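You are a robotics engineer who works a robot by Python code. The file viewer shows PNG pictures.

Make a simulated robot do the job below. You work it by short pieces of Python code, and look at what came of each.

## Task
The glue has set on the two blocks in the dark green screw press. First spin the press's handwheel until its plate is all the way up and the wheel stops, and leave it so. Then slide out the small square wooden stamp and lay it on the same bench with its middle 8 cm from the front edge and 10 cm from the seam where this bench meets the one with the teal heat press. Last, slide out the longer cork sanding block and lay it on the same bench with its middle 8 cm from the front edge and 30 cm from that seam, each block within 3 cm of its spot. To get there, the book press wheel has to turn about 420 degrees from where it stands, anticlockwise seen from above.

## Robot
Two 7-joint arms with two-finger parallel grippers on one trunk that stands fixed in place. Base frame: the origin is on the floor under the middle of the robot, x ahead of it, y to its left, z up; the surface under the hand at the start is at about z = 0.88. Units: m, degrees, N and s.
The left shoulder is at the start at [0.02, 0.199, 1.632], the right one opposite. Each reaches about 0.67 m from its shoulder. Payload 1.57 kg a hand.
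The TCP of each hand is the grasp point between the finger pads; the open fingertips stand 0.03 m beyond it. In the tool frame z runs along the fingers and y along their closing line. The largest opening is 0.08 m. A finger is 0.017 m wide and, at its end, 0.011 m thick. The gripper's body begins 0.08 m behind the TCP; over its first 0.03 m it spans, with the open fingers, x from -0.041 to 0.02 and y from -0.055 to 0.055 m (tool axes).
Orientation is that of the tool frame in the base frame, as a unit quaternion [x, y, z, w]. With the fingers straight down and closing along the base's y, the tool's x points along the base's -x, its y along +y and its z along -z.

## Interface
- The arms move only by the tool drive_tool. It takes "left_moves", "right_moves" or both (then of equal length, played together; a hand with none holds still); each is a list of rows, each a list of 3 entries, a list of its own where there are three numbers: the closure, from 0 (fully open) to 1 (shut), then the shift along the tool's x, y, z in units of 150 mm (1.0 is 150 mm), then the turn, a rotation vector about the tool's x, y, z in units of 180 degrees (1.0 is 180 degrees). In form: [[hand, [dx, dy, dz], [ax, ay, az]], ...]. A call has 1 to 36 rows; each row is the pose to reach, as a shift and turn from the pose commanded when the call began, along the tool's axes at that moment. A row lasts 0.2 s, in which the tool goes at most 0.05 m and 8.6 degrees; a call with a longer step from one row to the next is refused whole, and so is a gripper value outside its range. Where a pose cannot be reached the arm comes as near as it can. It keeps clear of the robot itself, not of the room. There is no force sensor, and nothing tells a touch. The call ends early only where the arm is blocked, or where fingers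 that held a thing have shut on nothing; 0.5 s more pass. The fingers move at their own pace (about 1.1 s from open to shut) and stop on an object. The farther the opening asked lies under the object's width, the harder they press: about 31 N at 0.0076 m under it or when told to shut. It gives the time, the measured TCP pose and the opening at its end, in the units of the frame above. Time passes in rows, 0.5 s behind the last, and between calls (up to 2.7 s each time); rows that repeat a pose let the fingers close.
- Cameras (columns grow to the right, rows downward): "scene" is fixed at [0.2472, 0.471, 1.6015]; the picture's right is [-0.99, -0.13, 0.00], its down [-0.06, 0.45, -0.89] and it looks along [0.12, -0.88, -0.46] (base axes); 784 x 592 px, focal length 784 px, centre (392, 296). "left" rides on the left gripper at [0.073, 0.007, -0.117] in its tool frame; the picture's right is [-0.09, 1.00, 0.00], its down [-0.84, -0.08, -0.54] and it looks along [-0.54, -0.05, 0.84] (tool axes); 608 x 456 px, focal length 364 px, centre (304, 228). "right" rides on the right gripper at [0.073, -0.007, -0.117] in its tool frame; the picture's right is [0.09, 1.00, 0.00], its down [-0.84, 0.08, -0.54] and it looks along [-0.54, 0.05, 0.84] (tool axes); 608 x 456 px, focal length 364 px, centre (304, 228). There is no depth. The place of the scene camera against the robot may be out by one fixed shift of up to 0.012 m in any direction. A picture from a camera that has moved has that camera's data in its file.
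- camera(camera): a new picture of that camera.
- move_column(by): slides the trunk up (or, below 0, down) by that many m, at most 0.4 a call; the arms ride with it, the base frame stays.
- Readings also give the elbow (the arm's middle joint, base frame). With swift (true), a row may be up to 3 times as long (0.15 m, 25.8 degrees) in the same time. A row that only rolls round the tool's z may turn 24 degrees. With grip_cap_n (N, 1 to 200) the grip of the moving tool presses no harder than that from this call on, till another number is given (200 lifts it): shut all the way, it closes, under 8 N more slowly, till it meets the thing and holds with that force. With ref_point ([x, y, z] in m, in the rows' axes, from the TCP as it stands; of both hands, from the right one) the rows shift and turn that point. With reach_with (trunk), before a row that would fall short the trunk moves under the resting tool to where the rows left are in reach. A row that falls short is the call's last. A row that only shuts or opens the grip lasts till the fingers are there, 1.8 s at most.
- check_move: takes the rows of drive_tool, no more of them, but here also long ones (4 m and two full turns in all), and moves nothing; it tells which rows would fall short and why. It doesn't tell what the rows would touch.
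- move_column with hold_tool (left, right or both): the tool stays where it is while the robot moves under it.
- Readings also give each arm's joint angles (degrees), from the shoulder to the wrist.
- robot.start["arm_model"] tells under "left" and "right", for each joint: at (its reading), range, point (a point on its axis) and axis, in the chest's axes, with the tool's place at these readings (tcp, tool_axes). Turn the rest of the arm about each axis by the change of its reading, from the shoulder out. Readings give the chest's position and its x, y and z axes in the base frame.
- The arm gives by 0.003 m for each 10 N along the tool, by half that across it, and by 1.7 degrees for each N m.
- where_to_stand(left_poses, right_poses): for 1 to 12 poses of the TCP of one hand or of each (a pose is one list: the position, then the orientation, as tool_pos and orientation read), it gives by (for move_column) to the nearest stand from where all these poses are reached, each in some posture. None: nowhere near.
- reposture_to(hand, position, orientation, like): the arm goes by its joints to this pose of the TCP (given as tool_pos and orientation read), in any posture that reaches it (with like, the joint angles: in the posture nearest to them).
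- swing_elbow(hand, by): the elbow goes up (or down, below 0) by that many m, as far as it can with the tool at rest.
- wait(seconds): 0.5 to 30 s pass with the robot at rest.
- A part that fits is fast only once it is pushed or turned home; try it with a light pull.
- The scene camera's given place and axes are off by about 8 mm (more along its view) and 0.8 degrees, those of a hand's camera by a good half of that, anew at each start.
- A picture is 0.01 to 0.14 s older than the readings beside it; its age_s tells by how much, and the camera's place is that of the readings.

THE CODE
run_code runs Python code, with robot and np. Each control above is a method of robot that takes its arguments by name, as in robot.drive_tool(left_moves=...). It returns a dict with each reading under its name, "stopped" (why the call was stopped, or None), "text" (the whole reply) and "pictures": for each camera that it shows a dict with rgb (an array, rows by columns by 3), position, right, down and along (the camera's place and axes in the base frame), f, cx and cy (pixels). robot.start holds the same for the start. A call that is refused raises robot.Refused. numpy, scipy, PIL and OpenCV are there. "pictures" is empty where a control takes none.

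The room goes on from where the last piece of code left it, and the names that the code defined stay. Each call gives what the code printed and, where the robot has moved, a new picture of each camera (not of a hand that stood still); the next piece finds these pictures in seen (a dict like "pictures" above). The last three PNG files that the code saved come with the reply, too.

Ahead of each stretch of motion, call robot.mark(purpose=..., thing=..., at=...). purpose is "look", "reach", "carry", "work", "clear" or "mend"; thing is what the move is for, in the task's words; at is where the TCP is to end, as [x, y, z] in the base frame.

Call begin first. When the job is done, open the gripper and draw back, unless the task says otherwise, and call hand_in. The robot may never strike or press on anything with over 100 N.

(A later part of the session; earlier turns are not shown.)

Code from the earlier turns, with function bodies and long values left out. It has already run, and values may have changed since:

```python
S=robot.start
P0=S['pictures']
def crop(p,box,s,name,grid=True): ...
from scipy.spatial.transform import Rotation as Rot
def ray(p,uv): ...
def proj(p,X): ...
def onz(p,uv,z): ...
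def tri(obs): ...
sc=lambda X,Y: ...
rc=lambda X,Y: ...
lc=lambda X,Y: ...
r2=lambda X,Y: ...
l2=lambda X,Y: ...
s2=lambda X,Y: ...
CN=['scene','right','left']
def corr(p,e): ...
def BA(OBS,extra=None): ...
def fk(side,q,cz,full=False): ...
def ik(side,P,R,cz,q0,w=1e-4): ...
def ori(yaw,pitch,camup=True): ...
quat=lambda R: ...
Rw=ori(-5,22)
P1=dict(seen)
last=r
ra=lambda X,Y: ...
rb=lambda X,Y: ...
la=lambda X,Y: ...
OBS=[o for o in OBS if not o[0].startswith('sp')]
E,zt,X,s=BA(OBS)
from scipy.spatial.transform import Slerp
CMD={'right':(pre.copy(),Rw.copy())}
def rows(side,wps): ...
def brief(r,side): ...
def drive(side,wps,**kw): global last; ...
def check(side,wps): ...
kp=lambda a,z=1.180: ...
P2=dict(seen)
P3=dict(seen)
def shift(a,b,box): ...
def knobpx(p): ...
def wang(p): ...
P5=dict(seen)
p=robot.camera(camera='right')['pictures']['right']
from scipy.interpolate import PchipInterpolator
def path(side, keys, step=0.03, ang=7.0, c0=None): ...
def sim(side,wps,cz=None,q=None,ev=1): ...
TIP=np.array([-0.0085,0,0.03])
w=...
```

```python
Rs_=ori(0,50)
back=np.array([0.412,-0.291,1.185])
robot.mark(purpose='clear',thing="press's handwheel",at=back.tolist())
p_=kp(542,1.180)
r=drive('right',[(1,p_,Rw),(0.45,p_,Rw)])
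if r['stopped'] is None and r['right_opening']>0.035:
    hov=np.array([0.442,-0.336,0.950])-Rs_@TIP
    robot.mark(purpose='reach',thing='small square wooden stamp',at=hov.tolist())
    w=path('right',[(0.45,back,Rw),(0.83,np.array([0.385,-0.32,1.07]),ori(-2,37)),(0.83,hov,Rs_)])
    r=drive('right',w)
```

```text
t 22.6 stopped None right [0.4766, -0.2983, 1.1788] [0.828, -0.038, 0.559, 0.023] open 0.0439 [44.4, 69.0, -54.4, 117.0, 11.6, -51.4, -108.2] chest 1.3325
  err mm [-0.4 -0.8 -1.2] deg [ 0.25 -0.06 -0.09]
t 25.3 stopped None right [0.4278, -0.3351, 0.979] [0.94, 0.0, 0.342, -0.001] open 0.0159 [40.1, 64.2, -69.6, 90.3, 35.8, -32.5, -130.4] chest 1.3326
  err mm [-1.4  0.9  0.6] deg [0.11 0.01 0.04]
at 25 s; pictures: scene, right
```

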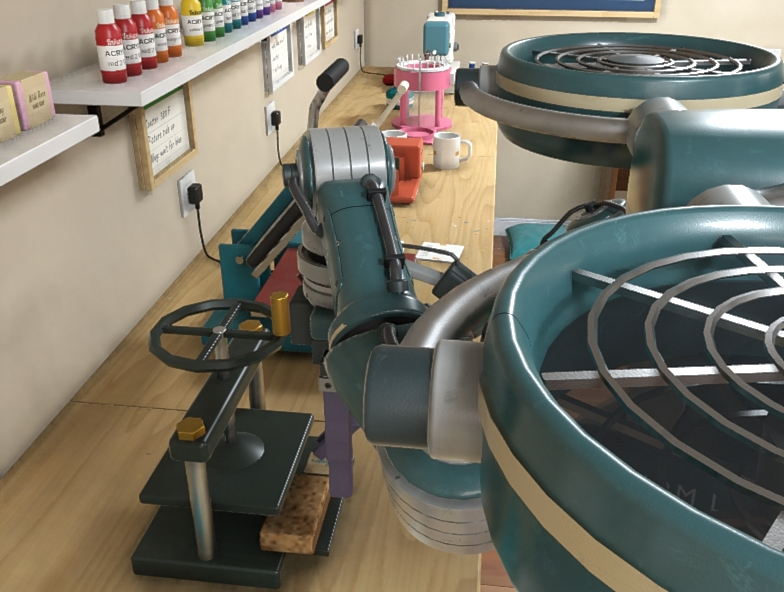

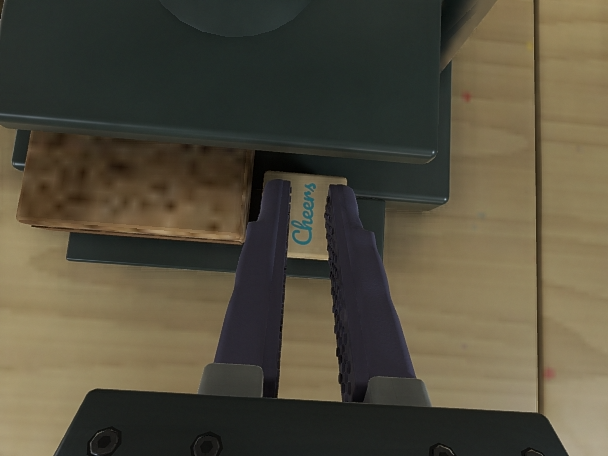

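```python
P6=dict(seen)
def bright(p,g=0.7):
    q=dict(p); q['rgb']=(255*(p['rgb']/255.)**g).astype(np.uint8); return q
crop(bright(P6['right']),(220,80,480,300),5,'a.png'); crop(bright(P6['right']),(0,100,270,290),5,'b.png')
C=corr(P6['right'],E['right']); print({k:proj(C,X[k]).round(1).tolist() for k in X})
```

```text
{'baseF+': [13.7, 160.7], 'baseF-': [447.7, 196.5], 'ckB+': [29.2, 95.9], 'ckF+': [15.3, 216.3], 'ckF-': [241.9, 232.1], 'hub': [896.9, 4248.0], 'knob': [751.3, 851.8], 'nut+': [-1018.3, -1210.4], 'plateF+': [17.3, 125.0], 'plateF-': [420.1, 159.8], 'shelf+': [67.1, 253.9], 'shelf-': [381.5, 276.4], 'stB+': [262.9, 165.2], 'stB-': [347.4, 173.0], 'stF+': [256.5, 246.9], 'stF-': [343.6, 253.6], 't_p1': [-124.6, 327.2], 't_p2': [-303.7, 315.4], 't_p3': [-271.5, 198.6], 't_p4': [-99.8, 211.4], 't_r3': [-317.5, 367.4], 't_r4': [-135.6, 378.2], 't_red': [551.1, 371.3], 't_red2': [468.3, 92.1], 't_red3': [-95.9, 295.3], 't_red4': [-384.0, 388.9]}
at 25 s; pictures: a.png, b.png
```

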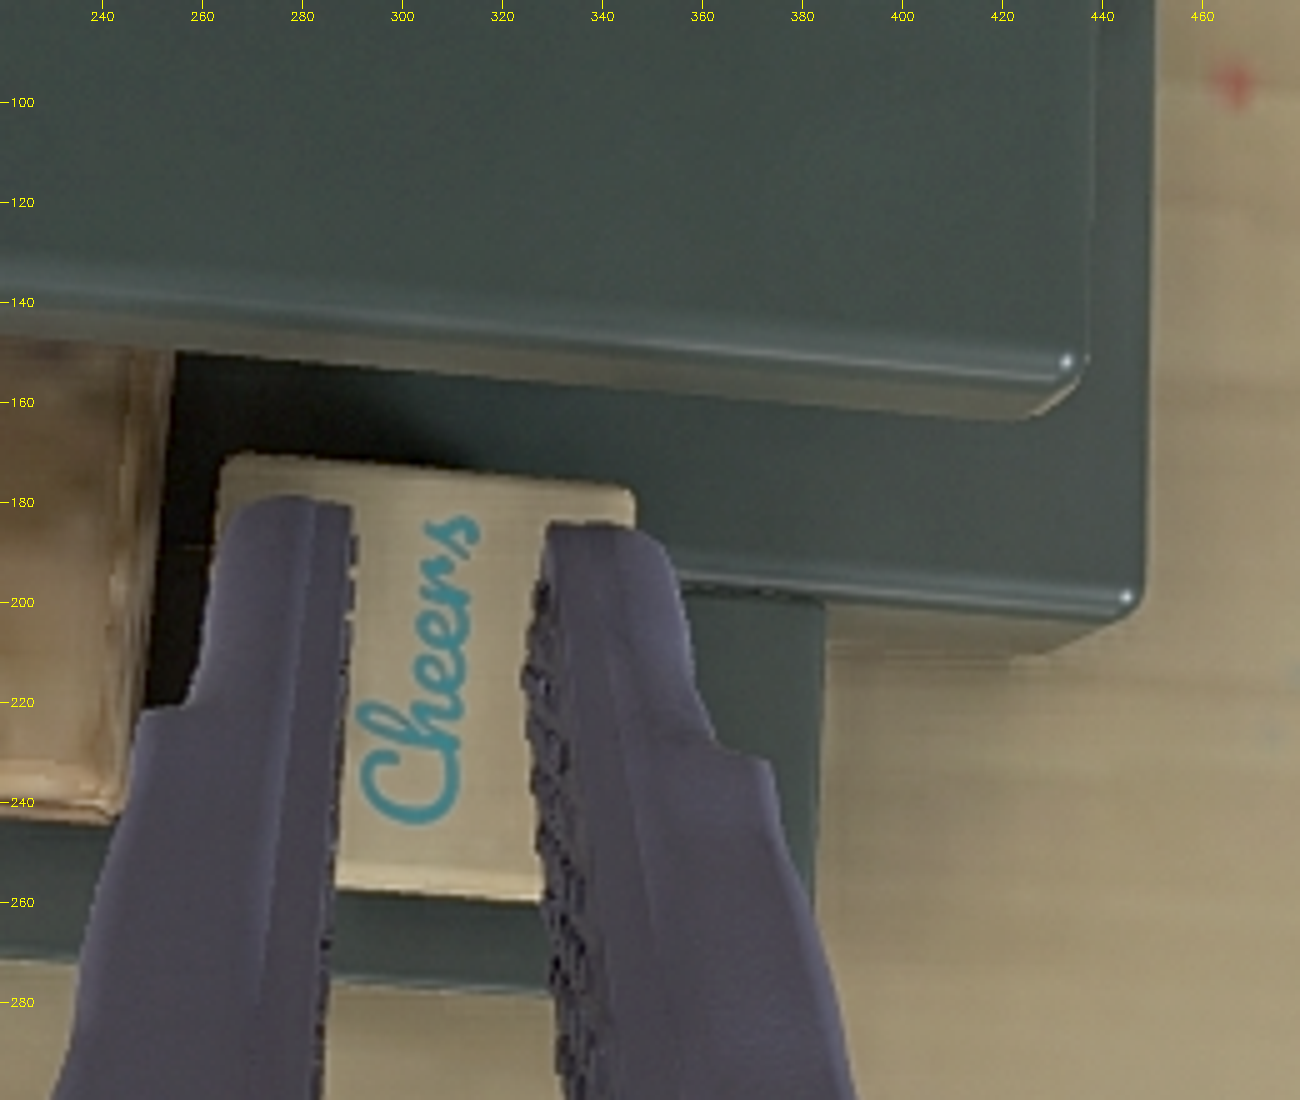

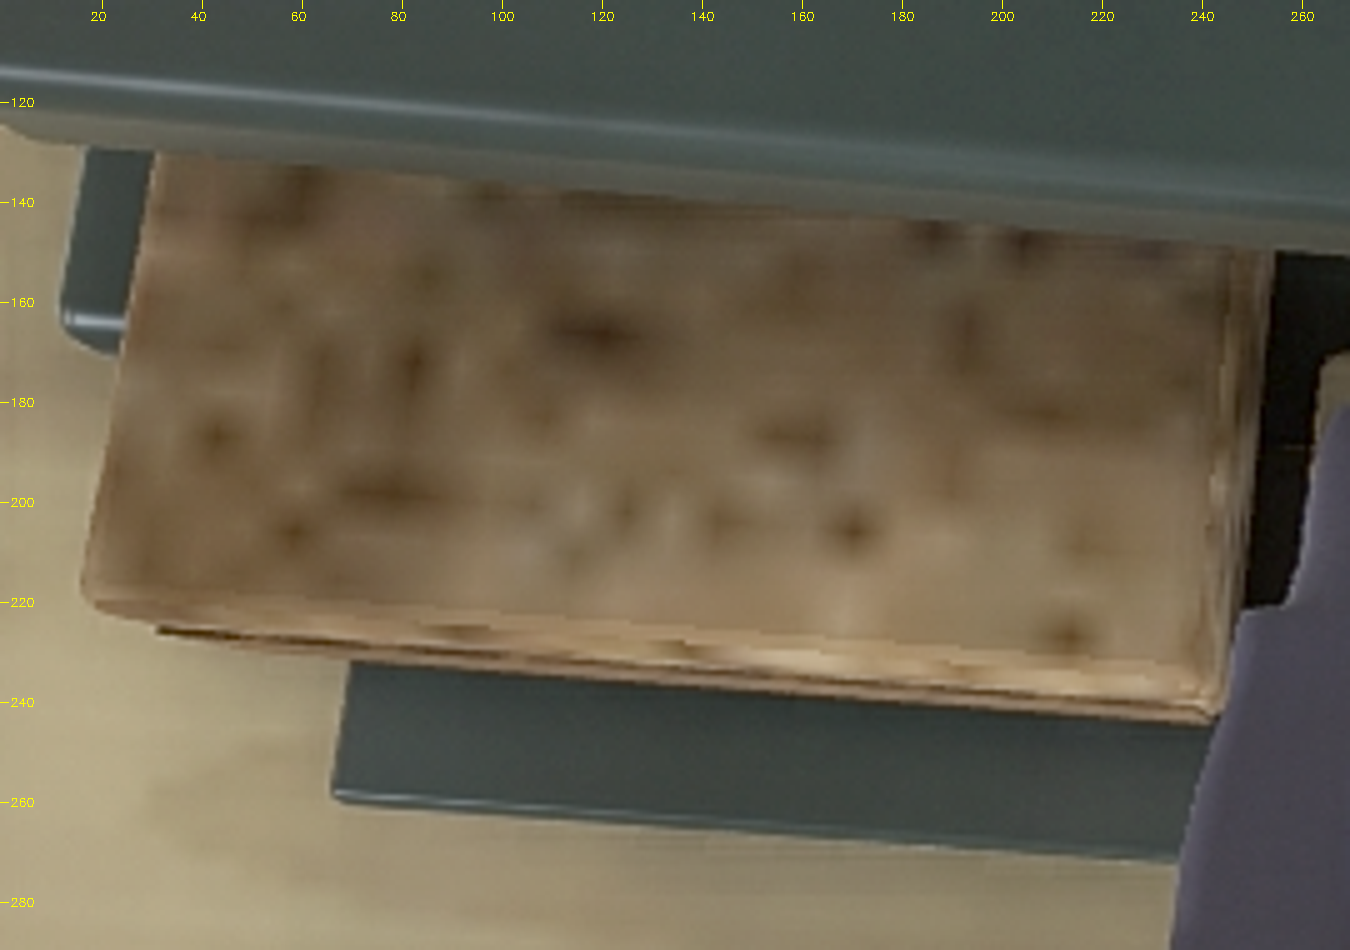

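```python
ea=lambda X,Y:np.array([220+X/5,80+Y/5]); eb=lambda X,Y:np.array([X/5,100+Y/5])
for k,uv in {'baseF-':ea(1127,597),'t_red2':ea(1236,85),'stB+':ea(224,452),'stB-':ea(634,486),'baseF+':eb(68,320),'shelf+':eb(334,794),'ckF+':eb(88,600),'ckF-':eb(1205,690),'t_red':np.array([549.5,374.5]),'c1':eb(598,336),'c2':eb(853,529),'c3':eb(1070,637),'c4':eb(217,436)}.items(): OBS.append((k,'right',P6['right'],uv))
for k,uv in {'c1':rb(445,394),'c2':rb(586,483),'c3':rb(701,527),'c4':rb(273,471)}.items(): OBS.append((k,'right',P1['right'],uv))
OBS+=[('hub','right',P2['right'],np.array([421.5,212])),('hub','right',P3['right'],np.array([171.5,207.5])),('hub','right',P5['right'],np.array([130+502/3,60+288/3]))]
def tipres(X,E):
    r=[]
    for i,side,px in((1,'right',[(217.8,175),(218.8,208),(399.7,189.5),(391.7,219.5)]),(2,'left',[(206,172.7),(214.2,203),None,None])):
        Rm=Rot.from_quat(S[side+'_orientation']).as_matrix(); C=corr(P0[side],E[i])
        for (y,x),uv in zip([(y,x) for y in(-0.04,0.04) for x in(0.0085,-0.0085)],px):
            if uv: r+=list((proj(C,np.array(S[side+'_tool_pos'])+Rm@[x,y,0.03])-uv)/2.0)
    return r
E,zt,X,s=BA(OBS,tipres)
print(E,zt,s.cost)
for k in X: print(k,X[k],np.abs([ (proj(corr(o[2],E[o[1]]),X[k])-o[3]) for o in OBS if o[0]==k]).max().round(1))
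C=corr(P6['right'],E['right'])
print('stamp',[onz(C,ea(*uv),0.930) for uv in((218,500),(635,510),(440,470),(440,890))])
print('cork',[onz(C,eb(*uv),0.932) for uv in((82,585),(1222,660),(700,670))])
print('shelf',[onz(C,uv,0.905) for uv in(ea(820,760),ea(440,992))])
print('seam',[onz(C,uv,zt) for uv in((536.5,10),(540.7,400))])
C0={c:corr(P0[c],E[c]) for c in CN}
print('edge',[onz(C0['scene'],uv,zt) for uv in (s2(423,538),s2(402,1160))],[onz(C0['right'],uv,zt) for uv in (r2(720,0),r2(1370,72))])
```

```text
{'scene': array([ 0.0014,  0.0067, -0.0078,  0.0118, -0.0017,  0.003 ]), 'right': array([-0.0011, -0.0044, -0.0042,  0.0002, -0.0027, -0.0009]), 'left': array([ 0.0032,  0.006 , -0.0033,  0.0004, -0.0025,  0.0036])} 0.8799272991655215 71.26717140641031
baseF+ [ 0.4656 -0.1669  0.9053] 1.3
baseF- [ 0.4661 -0.4234  0.9054] 0.7
c1 [ 0.4615 -0.2413  0.9357] 0.4
c2 [ 0.4436 -0.2692  0.9366] 0.0
c3 [ 0.4345 -0.2917  0.9368] 0.1
c4 [ 0.4479 -0.2061  0.9361] 0.0
ckB+ [ 0.4909 -0.1941  0.9382] 1.3
ckF+ [ 0.4304 -0.1971  0.9368] 3.0
ckF- [ 0.4307 -0.3052  0.9343] 0.7
hub [ 0.5521 -0.2945  1.1505] 1.9
knob [ 0.5153 -0.2301  1.1993] 0.7
nut+ [ 0.5535 -0.1829  1.0926] 2.5
plateF+ [ 0.4704 -0.2016  0.9522] 1.0
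plateF- [ 0.4707 -0.389   0.9524] 0.5
shelf+ [ 0.4137 -0.2056  0.9065] 1.7
shelf- [ 0.4145 -0.3849  0.9065] 0.4
stB+ [ 0.4677 -0.3138  0.9308] 1.1
stB- [ 0.4674 -0.3577  0.9317] 0.7
stF+ [ 0.4245 -0.313   0.9305] 1.8
stF- [ 0.4245 -0.3581  0.9305] 0.2
t_p1 [ 0.3622 -0.0855  0.88  ] 0.3
t_p2 [0.3623 0.0154 0.8799] 0.3
t_p3 [0.4326 0.0158 0.88  ] 0.3
t_p4 [ 0.433  -0.0852  0.88  ] 0.5
t_r3 [0.3329 0.0148 0.8799] 0.1
t_r4 [ 0.3327 -0.0855  0.8799] 0.3
t_red [ 0.3614 -0.5069  0.8799] 1.2
t_red2 [ 0.5484 -0.4486  0.8799] 0.6
t_red3 [ 0.382  -0.0979  0.8798] 0.5
t_red4 [0.3192 0.0466 0.8799] 0.1
stamp [array([ 0.4625, -0.3137,  0.93  ]), array([ 0.4653, -0.3582,  0.93  ]), array([ 0.4679, -0.337 ,  0.93  ]), array([ 0.4231, -0.3402,  0.93  ])]
cork [array([ 0.4325, -0.1929,  0.932 ]), array([ 0.4339, -0.3064,  0.932 ]), array([ 0.4287, -0.2542,  0.932 ])]
shelf [array([ 0.4432, -0.3862,  0.905 ]), array([ 0.4124, -0.3426,  0.905 ])]
seam [array([ 0.622 , -0.5002,  0.8799]), array([ 0.345 , -0.5008,  0.8799])]
edge [array([ 0.2318, -0.4958,  0.8799]), array([ 0.2307, -0.1932,  0.8799])] [array([ 0.2323, -0.2601,  0.8799]), array([0.2323, 0.0743, 0.8799])]
at 25 s; pictures: none, as the robot has not moved
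```

```python
tp=lambda x,y,z:np.array([x,y,z])-Rs_@TIP
robot.mark(purpose='reach',thing='small square wooden stamp',at=tp(0.448,-0.336,0.9285).tolist())
r=drive('right',[(0.83,tp(0.446,-0.336,0.940),Rs_),(0.83,tp(0.448,-0.336,0.933),Rs_),(0.83,tp(0.448,-0.336,0.9285),Rs_)])
ez=r['right_tool_pos'][2]-CMD['right'][0][2]
if ez>0.0012:
    robot.mark(purpose='work',thing='small square wooden stamp',at=tp(0.434,-0.356,0.9285).tolist())
    r=drive('right',[(0.83,tp(0.448-0.014*t,-0.336-0.020*t,0.9285),Rs_) for t in(0.12,0.32,0.55,0.78,1.0)])
```

```text
t 26.2 stopped None right [0.436, -0.3351, 0.9626] [0.938, 0.0, 0.346, 0.0] open 0.0129 [39.2, 60.5, -70.0, 84.4, 34.3, -29.5, -130.7] chest 1.3329
  err mm [0.8 0.9 5.7] deg [ 0.  -0.5  0. ]
t 27.6 stopped None right [0.4251, -0.3544, 0.9609] [0.937, 0.001, 0.35, -0.005] open 0.013 [37.7, 64.4, -70.6, 84.8, 35.8, -25.1, -131.5] chest 1.3321
  err mm [3.9 1.6 4. ] deg [ 0.5  -0.96  0.3 ]
at 28 s; pictures: scene, right
```

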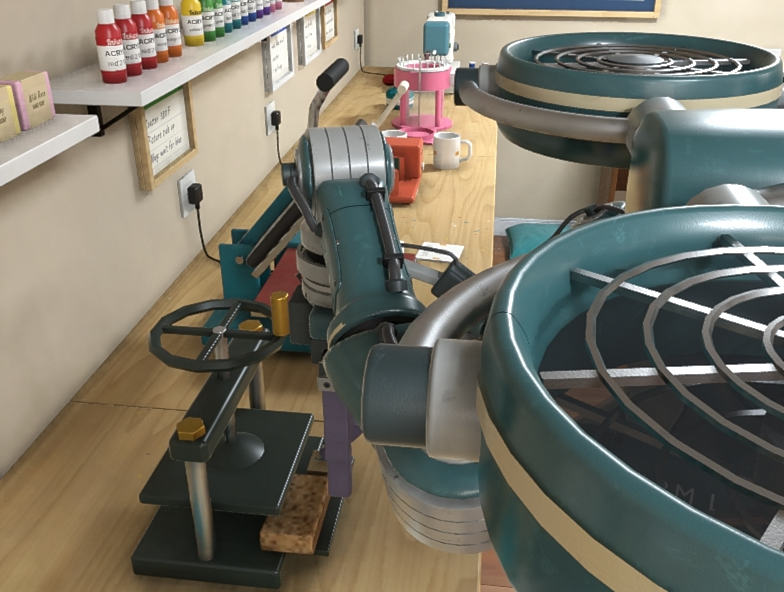

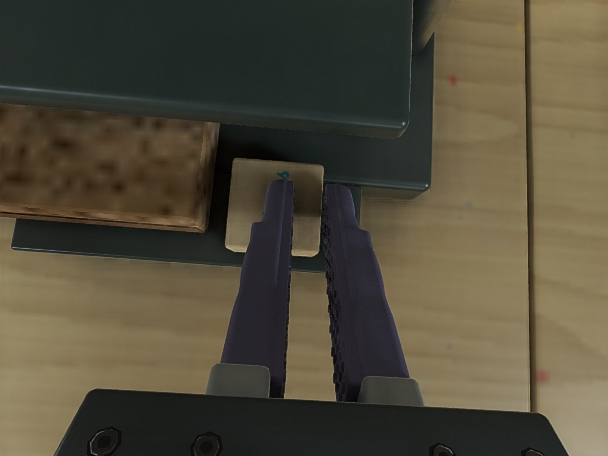

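```python
P7=dict(seen)
crop(bright(P7['right']),(170,100,440,300),5,'a.png'); crop(P7['scene'],(250,390,370,570),6,'b.png')
pl=robot.camera(camera='left')['pictures']['left']; crop(bright(pl),(0,90,220,260),5,'c.png')
C=corr(P7['right'],E['right'])
for z in (0.931,0.934):
  print('stamp',[onz(C,uv,z) for uv in((232.5,157),(324,165),(320,257),(224,250))])
print('cork',[onz(C,uv,0.934) for uv in((204,228),(214,130))])
```

```text
stamp [array([ 0.4651, -0.3156,  0.931 ]), array([ 0.4652, -0.3608,  0.931 ]), array([ 0.4196, -0.362 ,  0.931 ]), array([ 0.4193, -0.3163,  0.931 ])]
stamp [array([ 0.4641, -0.3161,  0.934 ]), array([ 0.4642, -0.3606,  0.934 ]), array([ 0.4194, -0.3617,  0.934 ]), array([ 0.4191, -0.3169,  0.934 ])]
cork [array([ 0.4286, -0.3065,  0.934 ]), array([ 0.4769, -0.3059,  0.934 ])]
at 28 s; pictures: a.png, b.png, c.png
```

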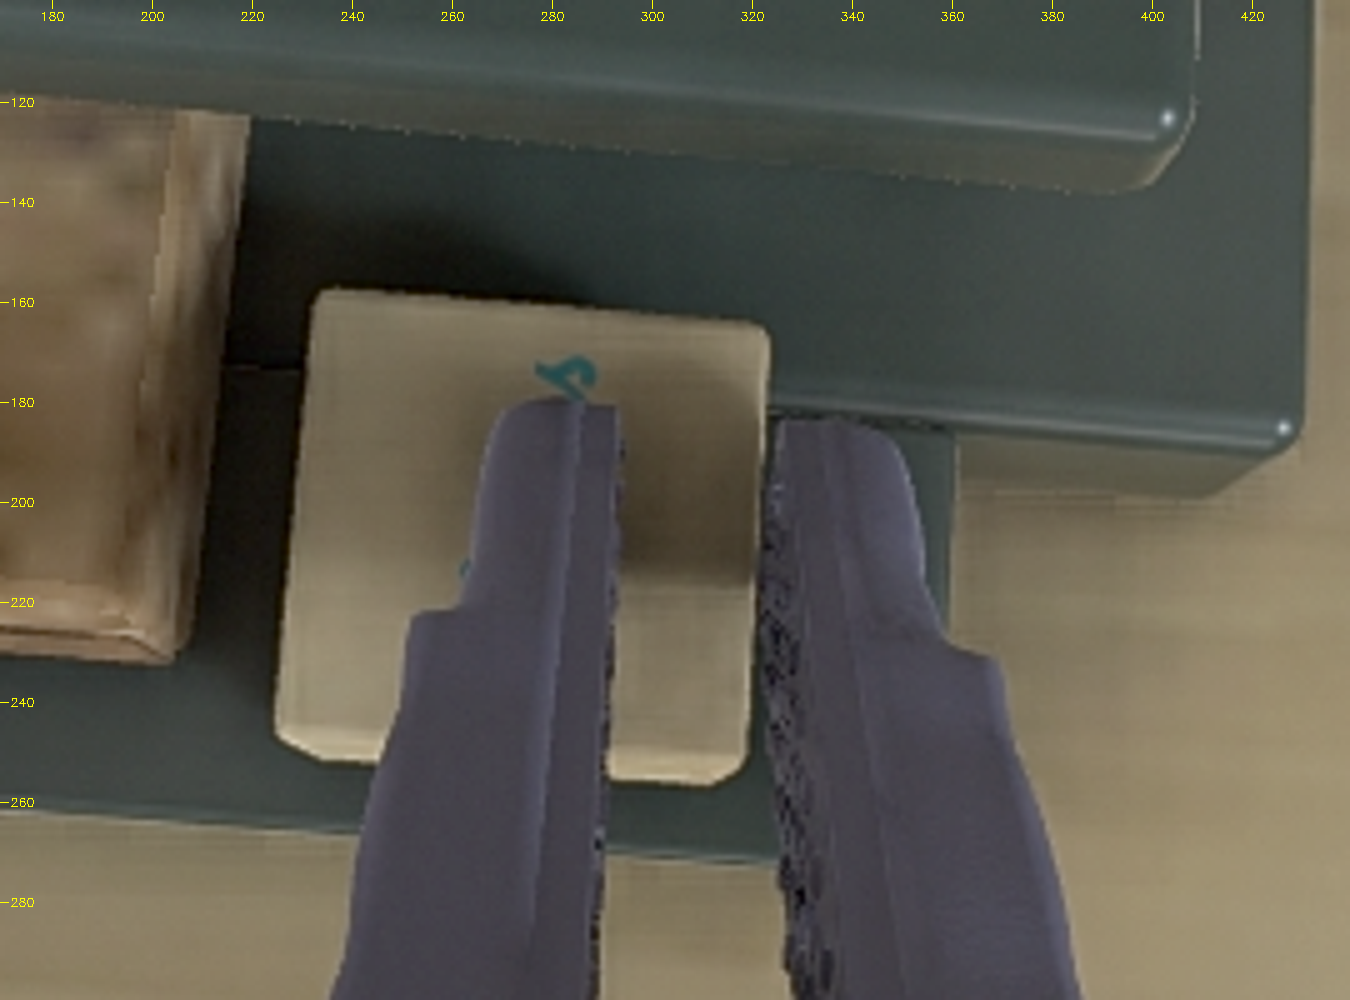

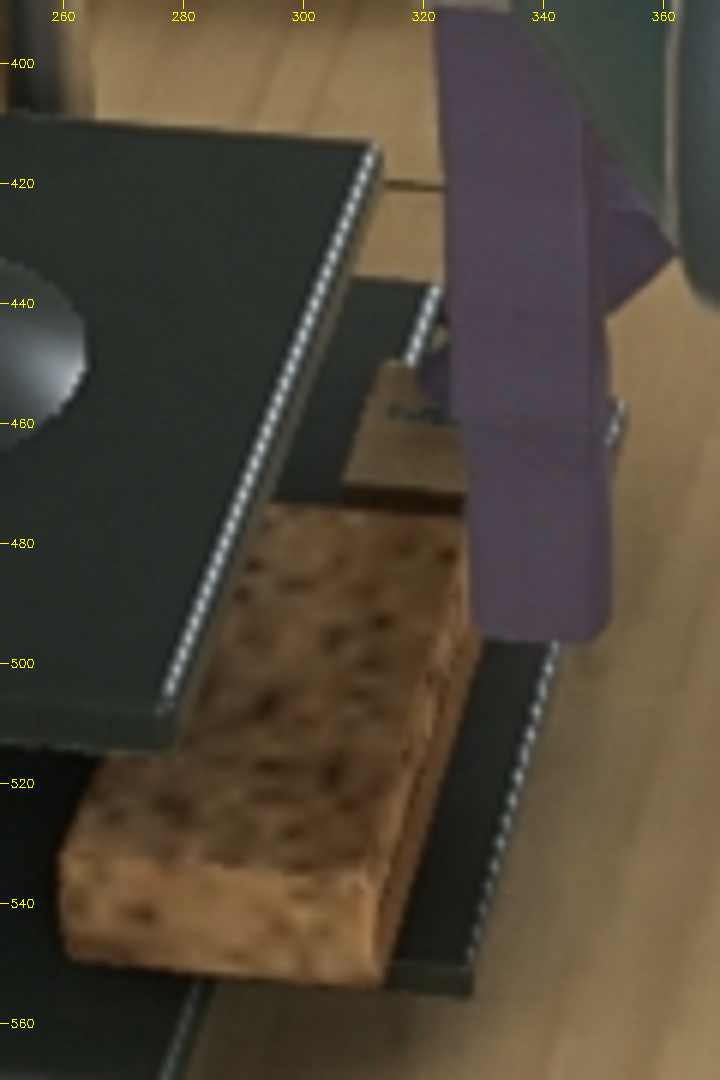

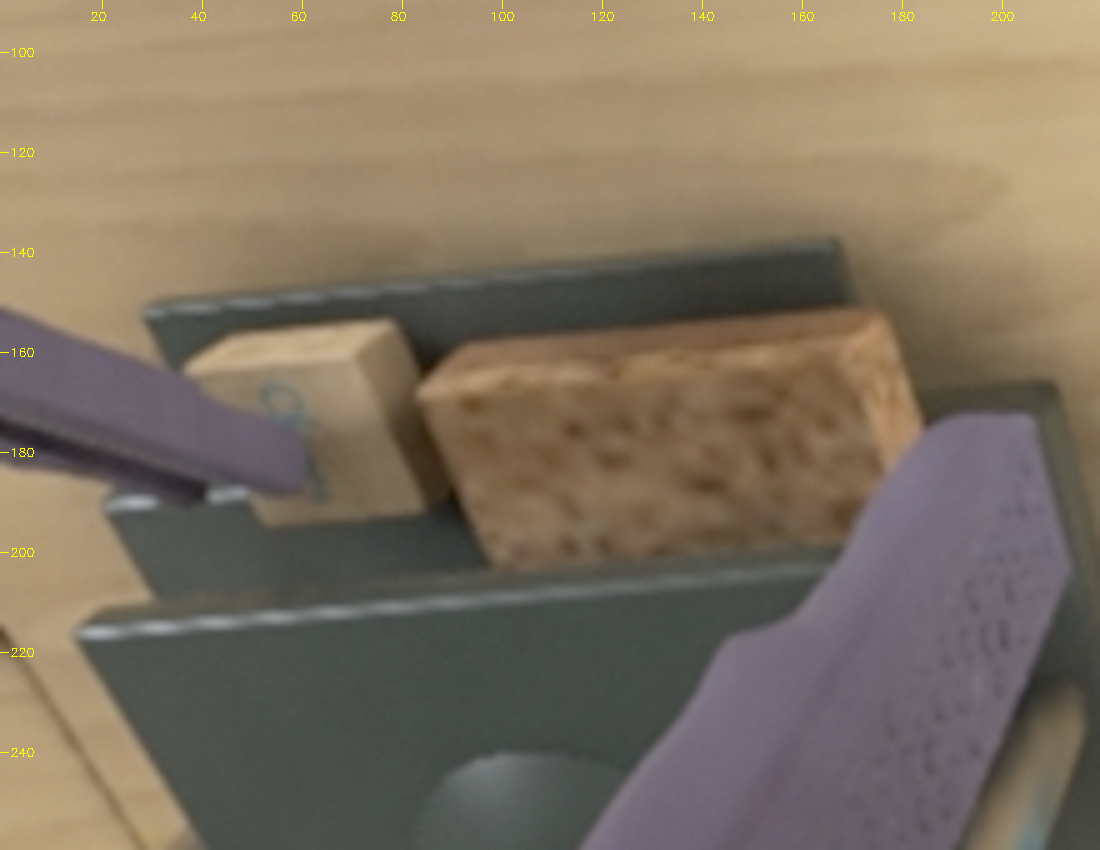

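```python
g=tp(0.4145,-0.339,0.9115)
robot.mark(purpose='reach',thing='small square wooden stamp',at=g.tolist())
w=[(0.83,tp(0.435,-0.355,0.938),Rs_),(0.28,tp(0.431,-0.353,0.944),Rs_),(0.28,tp(0.423,-0.348,0.945),Rs_),(0.28,tp(0.415,-0.343,0.943),Rs_),(0.28,tp(0.410,-0.340,0.938),Rs_),(0.28,tp(0.408,-0.339,0.930),Rs_),(0.28,tp(0.409,-0.339,0.922),Rs_),(0.28,tp(0.412,-0.339,0.915),Rs_),(0.28,g,Rs_)]
r=drive('right',w)
```

```text
t 29.8 stopped None right [0.4007, -0.3397, 0.9395] [0.939, 0.001, 0.343, -0.001] open 0.0571 [30.9, 63.5, -68.3, 88.3, 23.2, -26.6, -120.7] chest 1.3325
  err mm [-1.  -0.7 -0.4] deg [ 0.07 -0.13  0.15]
at 30 s; pictures: scene, right
```

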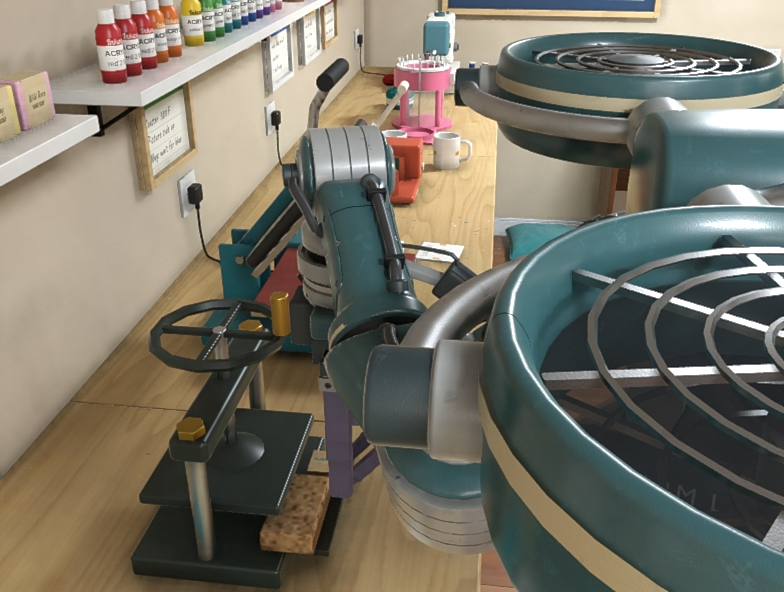

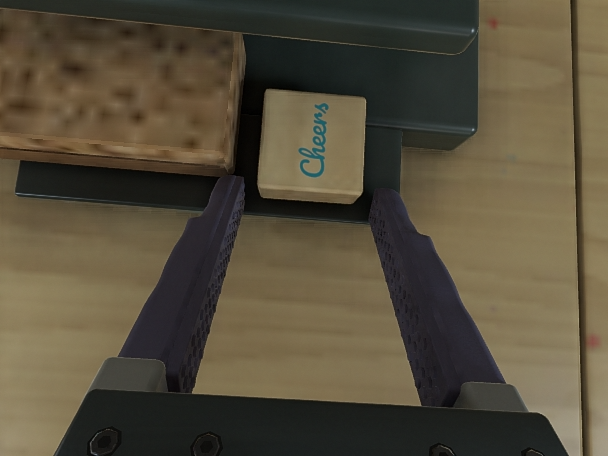

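```python
P8=dict(seen)
g=tp(0.4175,-0.339,0.9115)
r=drive('right',[(0.33,g,Rs_),(1,g,Rs_)],grip_cap_n=20)
pg=robot.camera(camera='right')['pictures']['right']; crop(bright(pg),(180,60,440,260),4,'a.png')
if 0.039<r['right_opening']<0.048:
    robot.mark(purpose='work',thing='small square wooden stamp',at=(g+[-0.024,0,0.003]).tolist())
    r=drive('right',[(1,g+d,Rs_) for d in([-0.004,0,0.001],[-0.013,0,0.002],[-0.024,0,0.003])])
```

```text
t 30.7 stopped None right [0.405, -0.3394, 0.9396] [0.939, 0.0, 0.344, -0.002] open 0.0434 [31.9, 63.0, -68.8, 87.5, 24.4, -26.6, -121.6] chest 1.3325
  err mm [ 0.3 -0.4 -0.3] deg [ 0.22 -0.24  0.08]
t 31.7 stopped None right [0.3804, -0.3387, 0.9442] [0.939, 0.0, 0.344, -0.002] open 0.0434 [26.1, 67.5, -65.9, 94.9, 17.8, -27.9, -114.9] chest 1.3324
  err mm [-0.3  0.3  1.3] deg [ 0.22 -0.24  0.08]
at 32 s; pictures: scene, right, a.png
```

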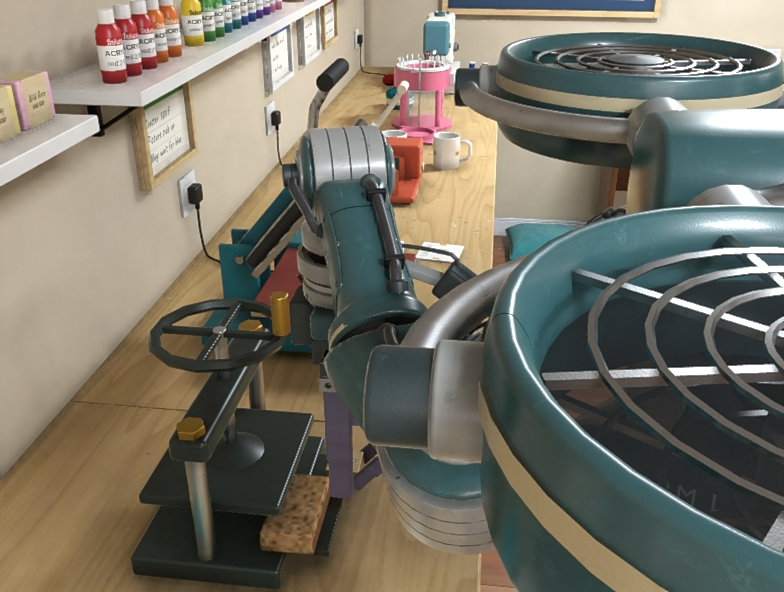

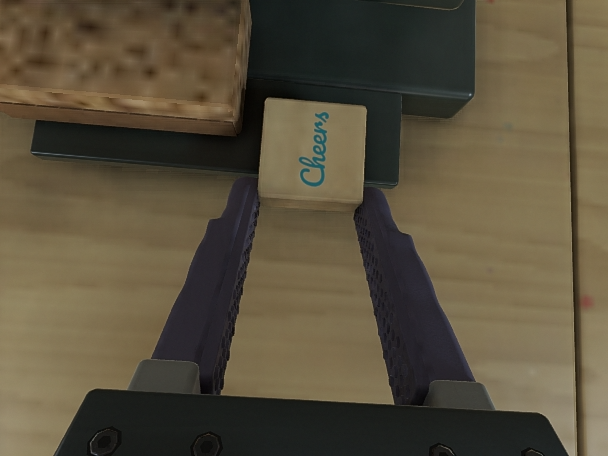

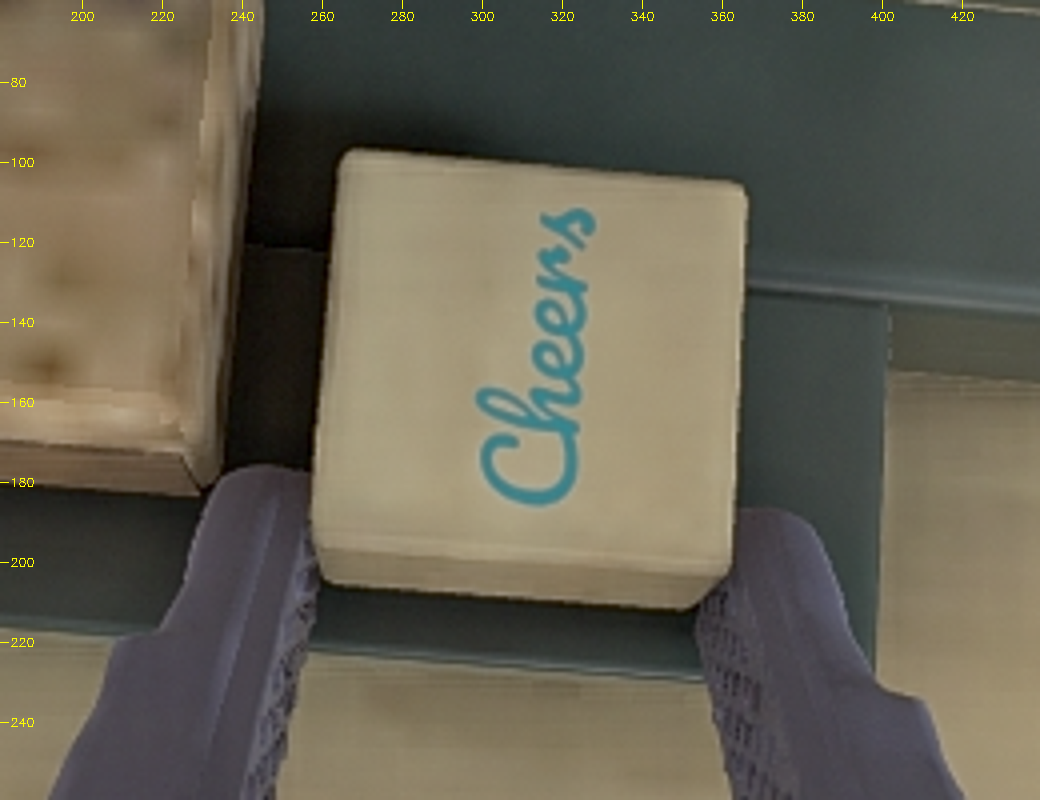

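```python
P9=dict(seen)
pl_=np.array([0.275,-0.4005,g[2]-0.0262])
robot.mark(purpose='carry',thing='small square wooden stamp',at=pl_.tolist())
w=path('right',[(1,np.array([0.335,-0.350,0.944]),Rs_),(1,pl_+[0.002,0.003,0.012],Rs_)],step=0.022)+[(1,pl_+[0,0,0.004],Rs_),(1,pl_,Rs_)]
check('right',w)
r=drive('right',w)
```

```text
every row is in reach
t 33.8 stopped None right [0.2724, -0.4006, 0.9142] [0.939, 0.0, 0.344, -0.002] open 0.0434 [-11.6, 78.2, -47.5, 95.2, -39.1, -15.7, -60.0] chest 1.3325
  err mm [-2.6 -0.1  0.5] deg [ 0.22 -0.24  0.08]
at 34 s; pictures: scene, right
```

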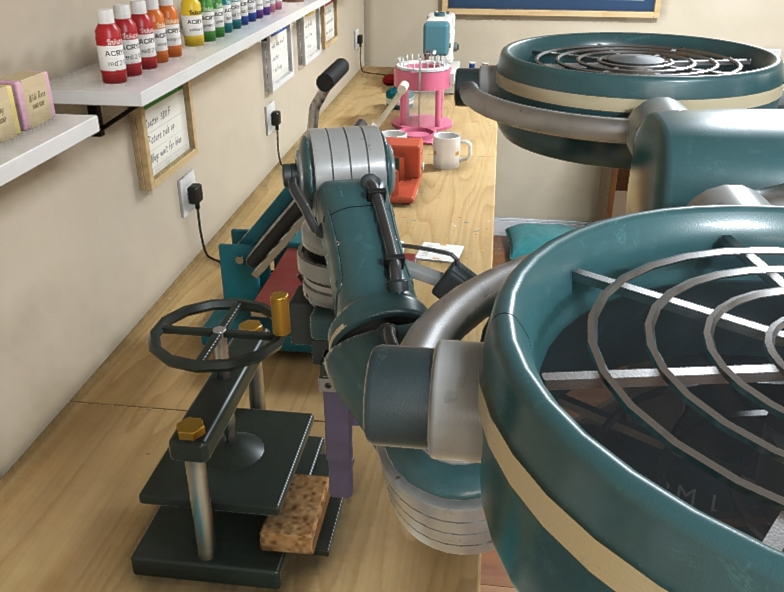

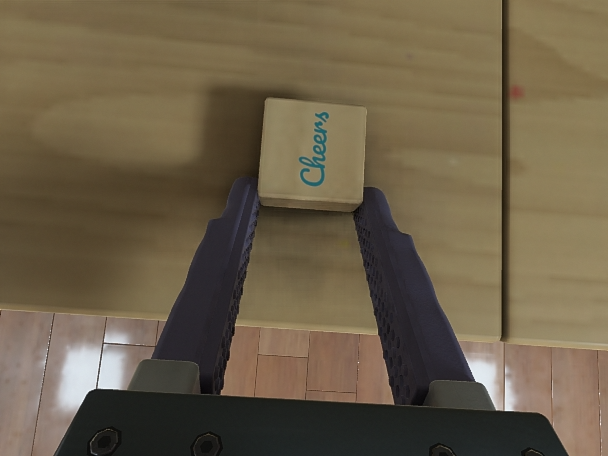

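```python
P10=dict(seen)
C=corr(P10['right'],E['right'])
ctr=np.mean([onz(C,uv,0.9065) for uv in((265,97),(367,106),(363,204),(258,197))],0)
ed=[onz(C,uv,0.881) for uv in((30,310),(300,329.5),(580,348))]; se=[onz(C,uv,0.881) for uv in((505,20),(503,335))]
print(ctr,ed,se)
CMD['left']=(np.array(last['left_tool_pos']),Rot.from_quat(last['left_orientation']).as_matrix()); print(CMD['left'][0],last['left_joint angles'])
B=np.array([0.4895,-0.1945])
def corkpose(yaw,pit,deep=0.025,cl=0.005):
    R=ori(yaw,pit); d=np.array([np.cos(np.radians(yaw)),np.sin(np.radians(yaw))]); n=np.array([-d[1],d[0]])
    fw=(R@[0.0085,0,0.03])[:2]@d
    return np.r_[B-(0.04-cl)*n+(deep-fw)*d,0.9125-(R@TIP)[2]],R
for yaw,pit in((-75,25),(-72,25),(-70,28)):
    G,Rc=corkpose(yaw,pit); print(yaw,pit,G,robot.where_to_stand(left_poses=[G.tolist()+quat(Rc)])['text'])
    for cz in(1.08,1.11,1.14):
        q,e1,e2=ik('left',G,Rc,cz,np.array([80,-10,-70,40,30,-40,-90.])); print('  ',cz,q.round(0),round(e1,4),round(e2,1),fk('left',q,cz,True)[2][3])
```

```text
[ 0.3117 -0.4003  0.9065] [array([ 0.2344, -0.2796,  0.881 ]), array([ 0.2341, -0.4016,  0.881 ]), array([ 0.2345, -0.5368,  0.881 ])] [array([ 0.4027, -0.4991,  0.881 ]), array([ 0.238 , -0.4986,  0.881 ])]
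[ 0.3483 -0.0309  1.2217] [90.0, -6.1, -62.9, 66.8, 78.6, -114.7, 70.5]
-75 25 [ 0.4542 -0.198   0.9329] by: None
   1.08 [  94.  -10. -121.   46.    7.   23.  -80.] 0.0 0.0 [0.252  0.1352 1.0833]
   1.11 [  88.  -11. -120.   42.    5.   24.  -84.] 0.0 0.0 [0.2496 0.13   1.0894]
   1.14 [  81.  -14. -117.   34.    3.   27.  -87.] 0.0 0.0 [0.2424 0.1198 1.0935]
-72 25 [ 0.4544 -0.1998  0.9329] by: -0.3
   1.08 [  96.  -10. -123.   51.   11.   17.  -81.] 0.0 0.0 [0.2522 0.1368 1.0904]
   1.11 [  90.  -11. -121.   47.   10.   18.  -85.] 0.0 0.0 [0.251  0.133  1.0959]
   1.14 [  83.  -12. -119.   40.    7.   19.  -88.] 0.0 0.0 [0.2457 0.1257 1.1   ]
-70 28 [ 0.4547 -0.2013  0.9341] by: -0.3
   1.08 [  91.   -5. -107.   62.   90.  -13. -172.] 0.0031 6.0 [0.2562 0.1529 1.0784]
   1.11 [  89.   -7. -111.   60.   90.   -8. -172.] 0.0032 6.1 [0.2544 0.1467 1.0953]
   1.14 [  87.  -14. -125.   43.   10.   17.  -82.] 0.0 0.0 [0.2459 0.1201 1.1145]
at 34 s; pictures: scene
```

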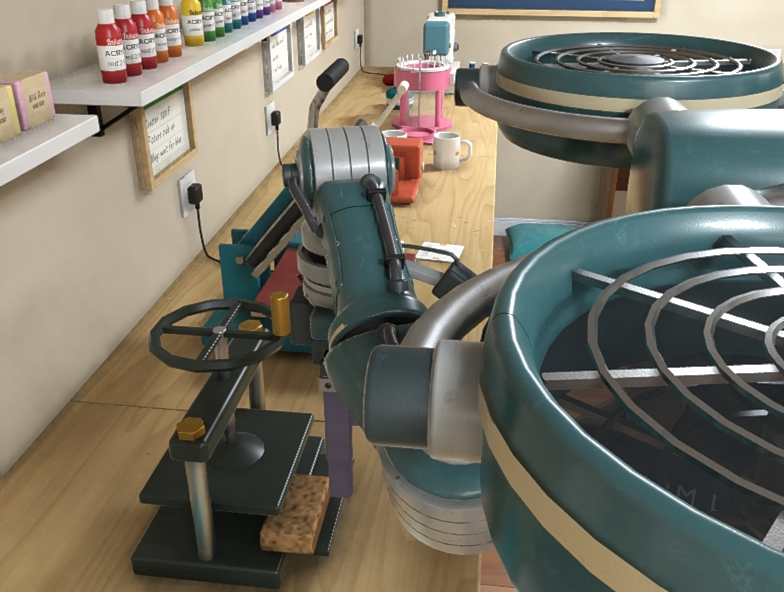

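```python
rest=np.array([0.275,-0.41,1.05]); Rr=ori(0,36)
robot.mark(purpose='clear',thing='small square wooden stamp',at=rest.tolist())
w=[(0.1,pl_,Rs_)]+path('right',[(0.05,pl_+[-0.012,0,0.03],Rs_),(0.0,rest,Rr)],step=0.035,c0=0.1)
r=drive('right',w)
G,Rc=corkpose(-73,25); prec=G-0.06*Rc[:,2]
DZ2=0.24
ql=np.array(last['left_joint angles']); cz=last['chest position'][2]
for q0 in ([90,0,-105,60,-20,25,-60.],[85,0,-90,60,-50,25,-40.]):
    qc,e1,e2=ik('left',prec+[0,0,DZ2],Rc,cz,np.array(q0)); print(prec,qc,e1,e2,fk('left',qc,cz,True)[2][3])
    for t in np.linspace(0,1,7):
        P,R,pts=fk('left',ql+(qc-ql)*t,cz,True); print(round(t,2),P,'wrist',pts[5],'cam',P+R@[0.073,0,-0.117])
    sim('left',[(0,G,Rc),(0,G+[-0.025,0.008,0],Rc),(0,G+[-0.08,0.02,0.003],ori(-82,25)),(0,np.array([0.312,-0.16,0.907]),ori(-90,25))],cz=cz-DZ2,q=qc)
```

```text
t 37.3 stopped None right [0.2746, -0.4114, 1.0503] [0.892, 0.0, 0.453, 0.0] open 0.078 [22.2, 105.9, -85.5, 119.0, -65.1, -30.4, -26.8] chest 1.3326
  err mm [-0.4 -1.4  0.3] deg [0.   0.15 0.  ]
[ 0.4384 -0.1472  0.9582] [  96.4839    8.2345 -112.0543   73.2122  -22.4519   12.5868  -58.9314] 1.360395677226381e-06 0.0019290266972393753 [0.2598 0.2091 1.3499]
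0.0 [ 0.3478 -0.0318  1.2215] wrist [ 0.3478 -0.0322  1.4315] cam [ 0.2747 -0.0322  1.3384]
0.17 [ 0.4408 -0.0503  1.2204] wrist [ 0.3515 -0.0317  1.4096] cam [ 0.3286 -0.0191  1.2942]
0.33 [ 0.5157 -0.0657  1.2543] wrist [ 0.3567 -0.0273  1.386 ] cam [0.3987 0.0028 1.2796]
0.5 [ 0.5484 -0.0933  1.2974] wrist [ 0.3629 -0.0185  1.3613] cam [0.461  0.0131 1.3031]
0.67 [ 0.5357 -0.132   1.3137] wrist [ 0.3697 -0.0052  1.3362] cam [ 0.4879 -0.0058  1.3425]
0.83 [ 0.4917 -0.1601  1.2793] wrist [0.3765 0.0126 1.3112] cam [ 0.4686 -0.0473  1.3553]
1.0 [ 0.4384 -0.1472  1.1982] wrist [0.3827 0.0348 1.2869] cam [ 0.4165 -0.0753  1.3138]
[ 0.4543 -0.1992  0.9329] [  88.   -8. -108.   48.  -22.   20.  -64.] 0.0 0.0 elb [0.2532 0.1427 1.0742]
[ 0.4293 -0.1912  0.9329] [  92.   -2. -113.   65.  -21.   10.  -60.] 0.0 0.0 elb [0.2586 0.168  1.0911]
[ 0.3743 -0.1792  0.9359] [  94.    6. -112.   81.  -23.   10.  -63.] 0.0 0.0 elb [0.2606 0.2004 1.0977]
[ 0.312 -0.16   0.907] [  89.   13. -112.   95.  -27.    8.  -68.] 0.0 0.0 elb [0.2583 0.2294 1.0793]
[ 0.4384 -0.1472  0.9582] [  89.4419   10.2669 -100.5694   73.1991  -55.0915   17.5776  -35.4699] 1.7103702206605315e-06 0.0027092542906681765 [0.2599 0.2162 1.3254]
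0.0 [ 0.3478 -0.0318  1.2215] wrist [ 0.3478 -0.0322  1.4315] cam [ 0.2747 -0.0322  1.3384]
0.17 [ 0.4571 -0.0459  1.2275] wrist [ 0.3544 -0.0273  1.4097] cam [ 0.338  -0.0219  1.2927]
0.33 [ 0.5384 -0.0562  1.2799] wrist [ 0.3612 -0.0202  1.3867] cam [0.4131 0.0013 1.2826]
0.5 [ 0.5626 -0.0857  1.3402] wrist [ 0.3678 -0.0104  1.3626] cam [0.4722 0.0149 1.3131]
0.67 [ 0.5338 -0.1326  1.3579] wrist [0.3738 0.002  1.3377] cam [ 0.4906 -0.0017  1.3567]
0.83 [ 0.4811 -0.1662  1.3052] wrist [0.3789 0.0171 1.3124] cam [ 0.4648 -0.0438  1.3665]
1.0 [ 0.4384 -0.1472  1.1982] wrist [0.3828 0.0349 1.2868] cam [ 0.4165 -0.0753  1.3138]
[ 0.4543 -0.1992  0.9329] [ 81.  -6. -93.  48. -52.  24. -48.] 0.0 0.0 elb [0.2516 0.1466 1.0536]
[ 0.4293 -0.1912  0.9329] [  87.    0. -104.   65.  -53.   13.  -37.] 0.0 0.0 elb [0.2586 0.1739 1.0738]
[ 0.3743 -0.1792  0.9359] [  88.    8. -104.   81.  -54.   14.  -39.] 0.0 0.0 elb [0.26   0.2066 1.0777]
[ 0.312 -0.16   0.907] [  84.   15. -105.   95.  -57.   12.  -44.] 0.0 0.0 elb [0.2557 0.2354 1.0611]
at 37 s; pictures: scene, right
```

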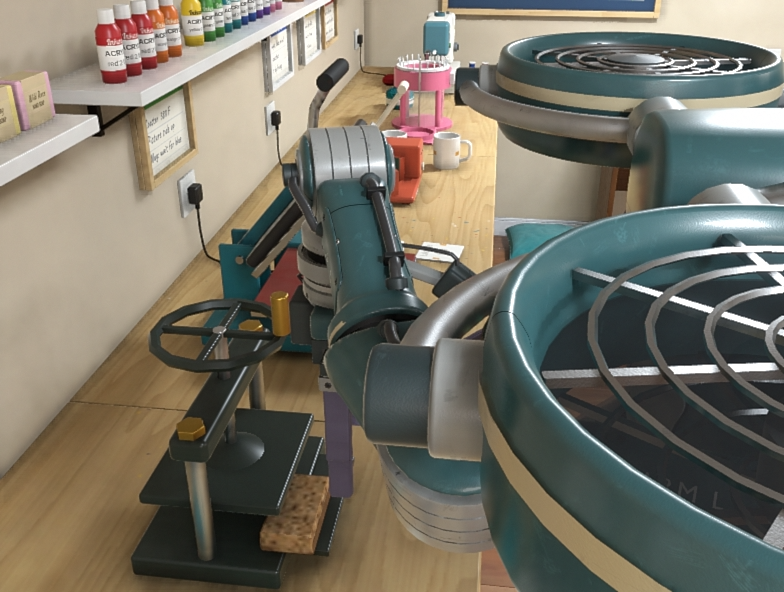

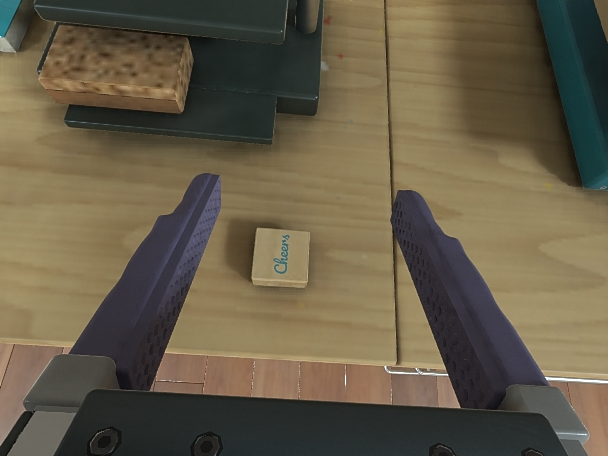

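```python
P11=dict(seen)
qc,e1,e2=ik('left',prec+[0,0,DZ2],Rc,cz,np.array([93,9,-106,73,-40,15,-46.]))
robot.mark(purpose='reach',thing='longer cork sanding block',at=G.tolist())
r=robot.reposture_to(hand='left',position=(prec+[0,0,DZ2]).tolist(),orientation=quat(Rc),like=qc.tolist()); brief(r,'left')
if r['stopped'] is None and np.linalg.norm(np.array(r['left_tool_pos'])-prec-[0,0,DZ2])<0.006:
    r=robot.move_column(by=-DZ2,hold_tool='right'); print(r['text'])
last=r
```

```text
t 39.6 stopped stopped (right hand): the arm was blocked (arm near the robot's body); the commanded pose is now the measured one left [0.4783, -0.1808, 1.2917] [0.58, 0.517, 0.092, 0.623] open 0.0801 [89.4, -2.4, -87.6, 77.8, 19.4, -42.5, 16.4] chest 1.3277
at 40 s; pictures: scene, left
```

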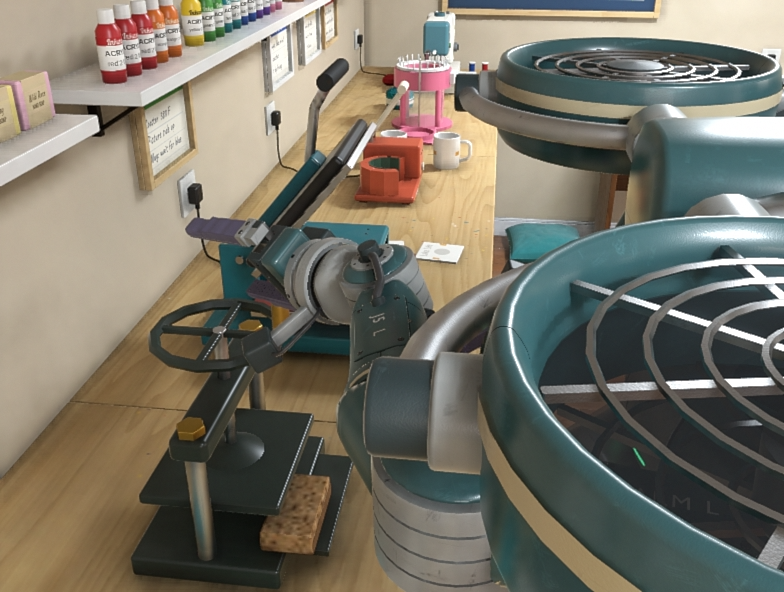

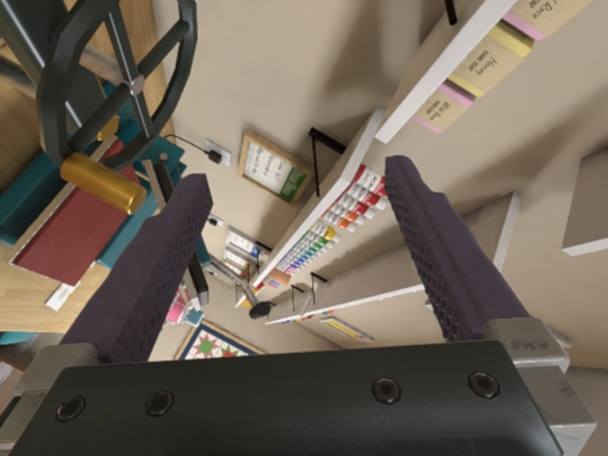

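```python
print(r['text'])
pr=robot.camera(camera='right')['pictures']['right']; crop(pr,(0,0,608,456),1,'a.png',False)
for s_ in('left','right'): print(s_,np.array(fk(s_,np.array(r[s_+'_joint angles']),r['chest position'][2],True)[2]))
```

```text
time: 39.6
left_tool_pos: [0.4783, -0.1808, 1.2917]
left_orientation: [0.58, 0.517, 0.092, 0.623]
left_opening: 0.0801
left_joint angles: [89.4, -2.4, -87.6, 77.8, 19.4, -42.5, 16.4]
left_elbow: [0.2596, 0.1622, 1.3267]
right_tool_pos: [0.2746, -0.411, 1.0506]
right_orientation: [0.892, 0.001, 0.453, -0.001]
right_opening: 0.078
right_joint angles: [19.9, 107.2, -83.2, 120.0, -65.2, -30.6, -26.0]
right_elbow: [0.0064, -0.4364, 1.3721]
trunk travel left (down, up): [-0.708, 0.532]
chest position: [-0.0003, -0.0, 1.3277]
chest axes: [[1.0, 0.0, 0.0], [0.0, 1.0, 0.0002], [0.0, -0.0002, 1.0]]
stopped (right hand): the arm was blocked (arm near the robot's body); the commanded pose is now the measured one
left [[ 0.02    0.1378  1.3277]
 [ 0.02    0.1989  1.3277]
 [ 0.0917  0.1959  1.3269]
 [ 0.2579  0.1627  1.3263]
 [ 0.2958  0.0976  1.3286]
 [ 0.3214 -0.0502  1.3345]
 [ 0.3628 -0.0847  1.3231]]
right [[ 0.02   -0.1378  1.3277]
 [ 0.02   -0.1989  1.3277]
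 [ 0.0128 -0.2675  1.3477]
 [ 0.0073 -0.4351  1.3719]
 [ 0.0408 -0.4449  1.3051]
 [ 0.1048 -0.4114  1.1735]
 [ 0.1493 -0.4113  1.1411]]
at 40 s; pictures: a.png
```

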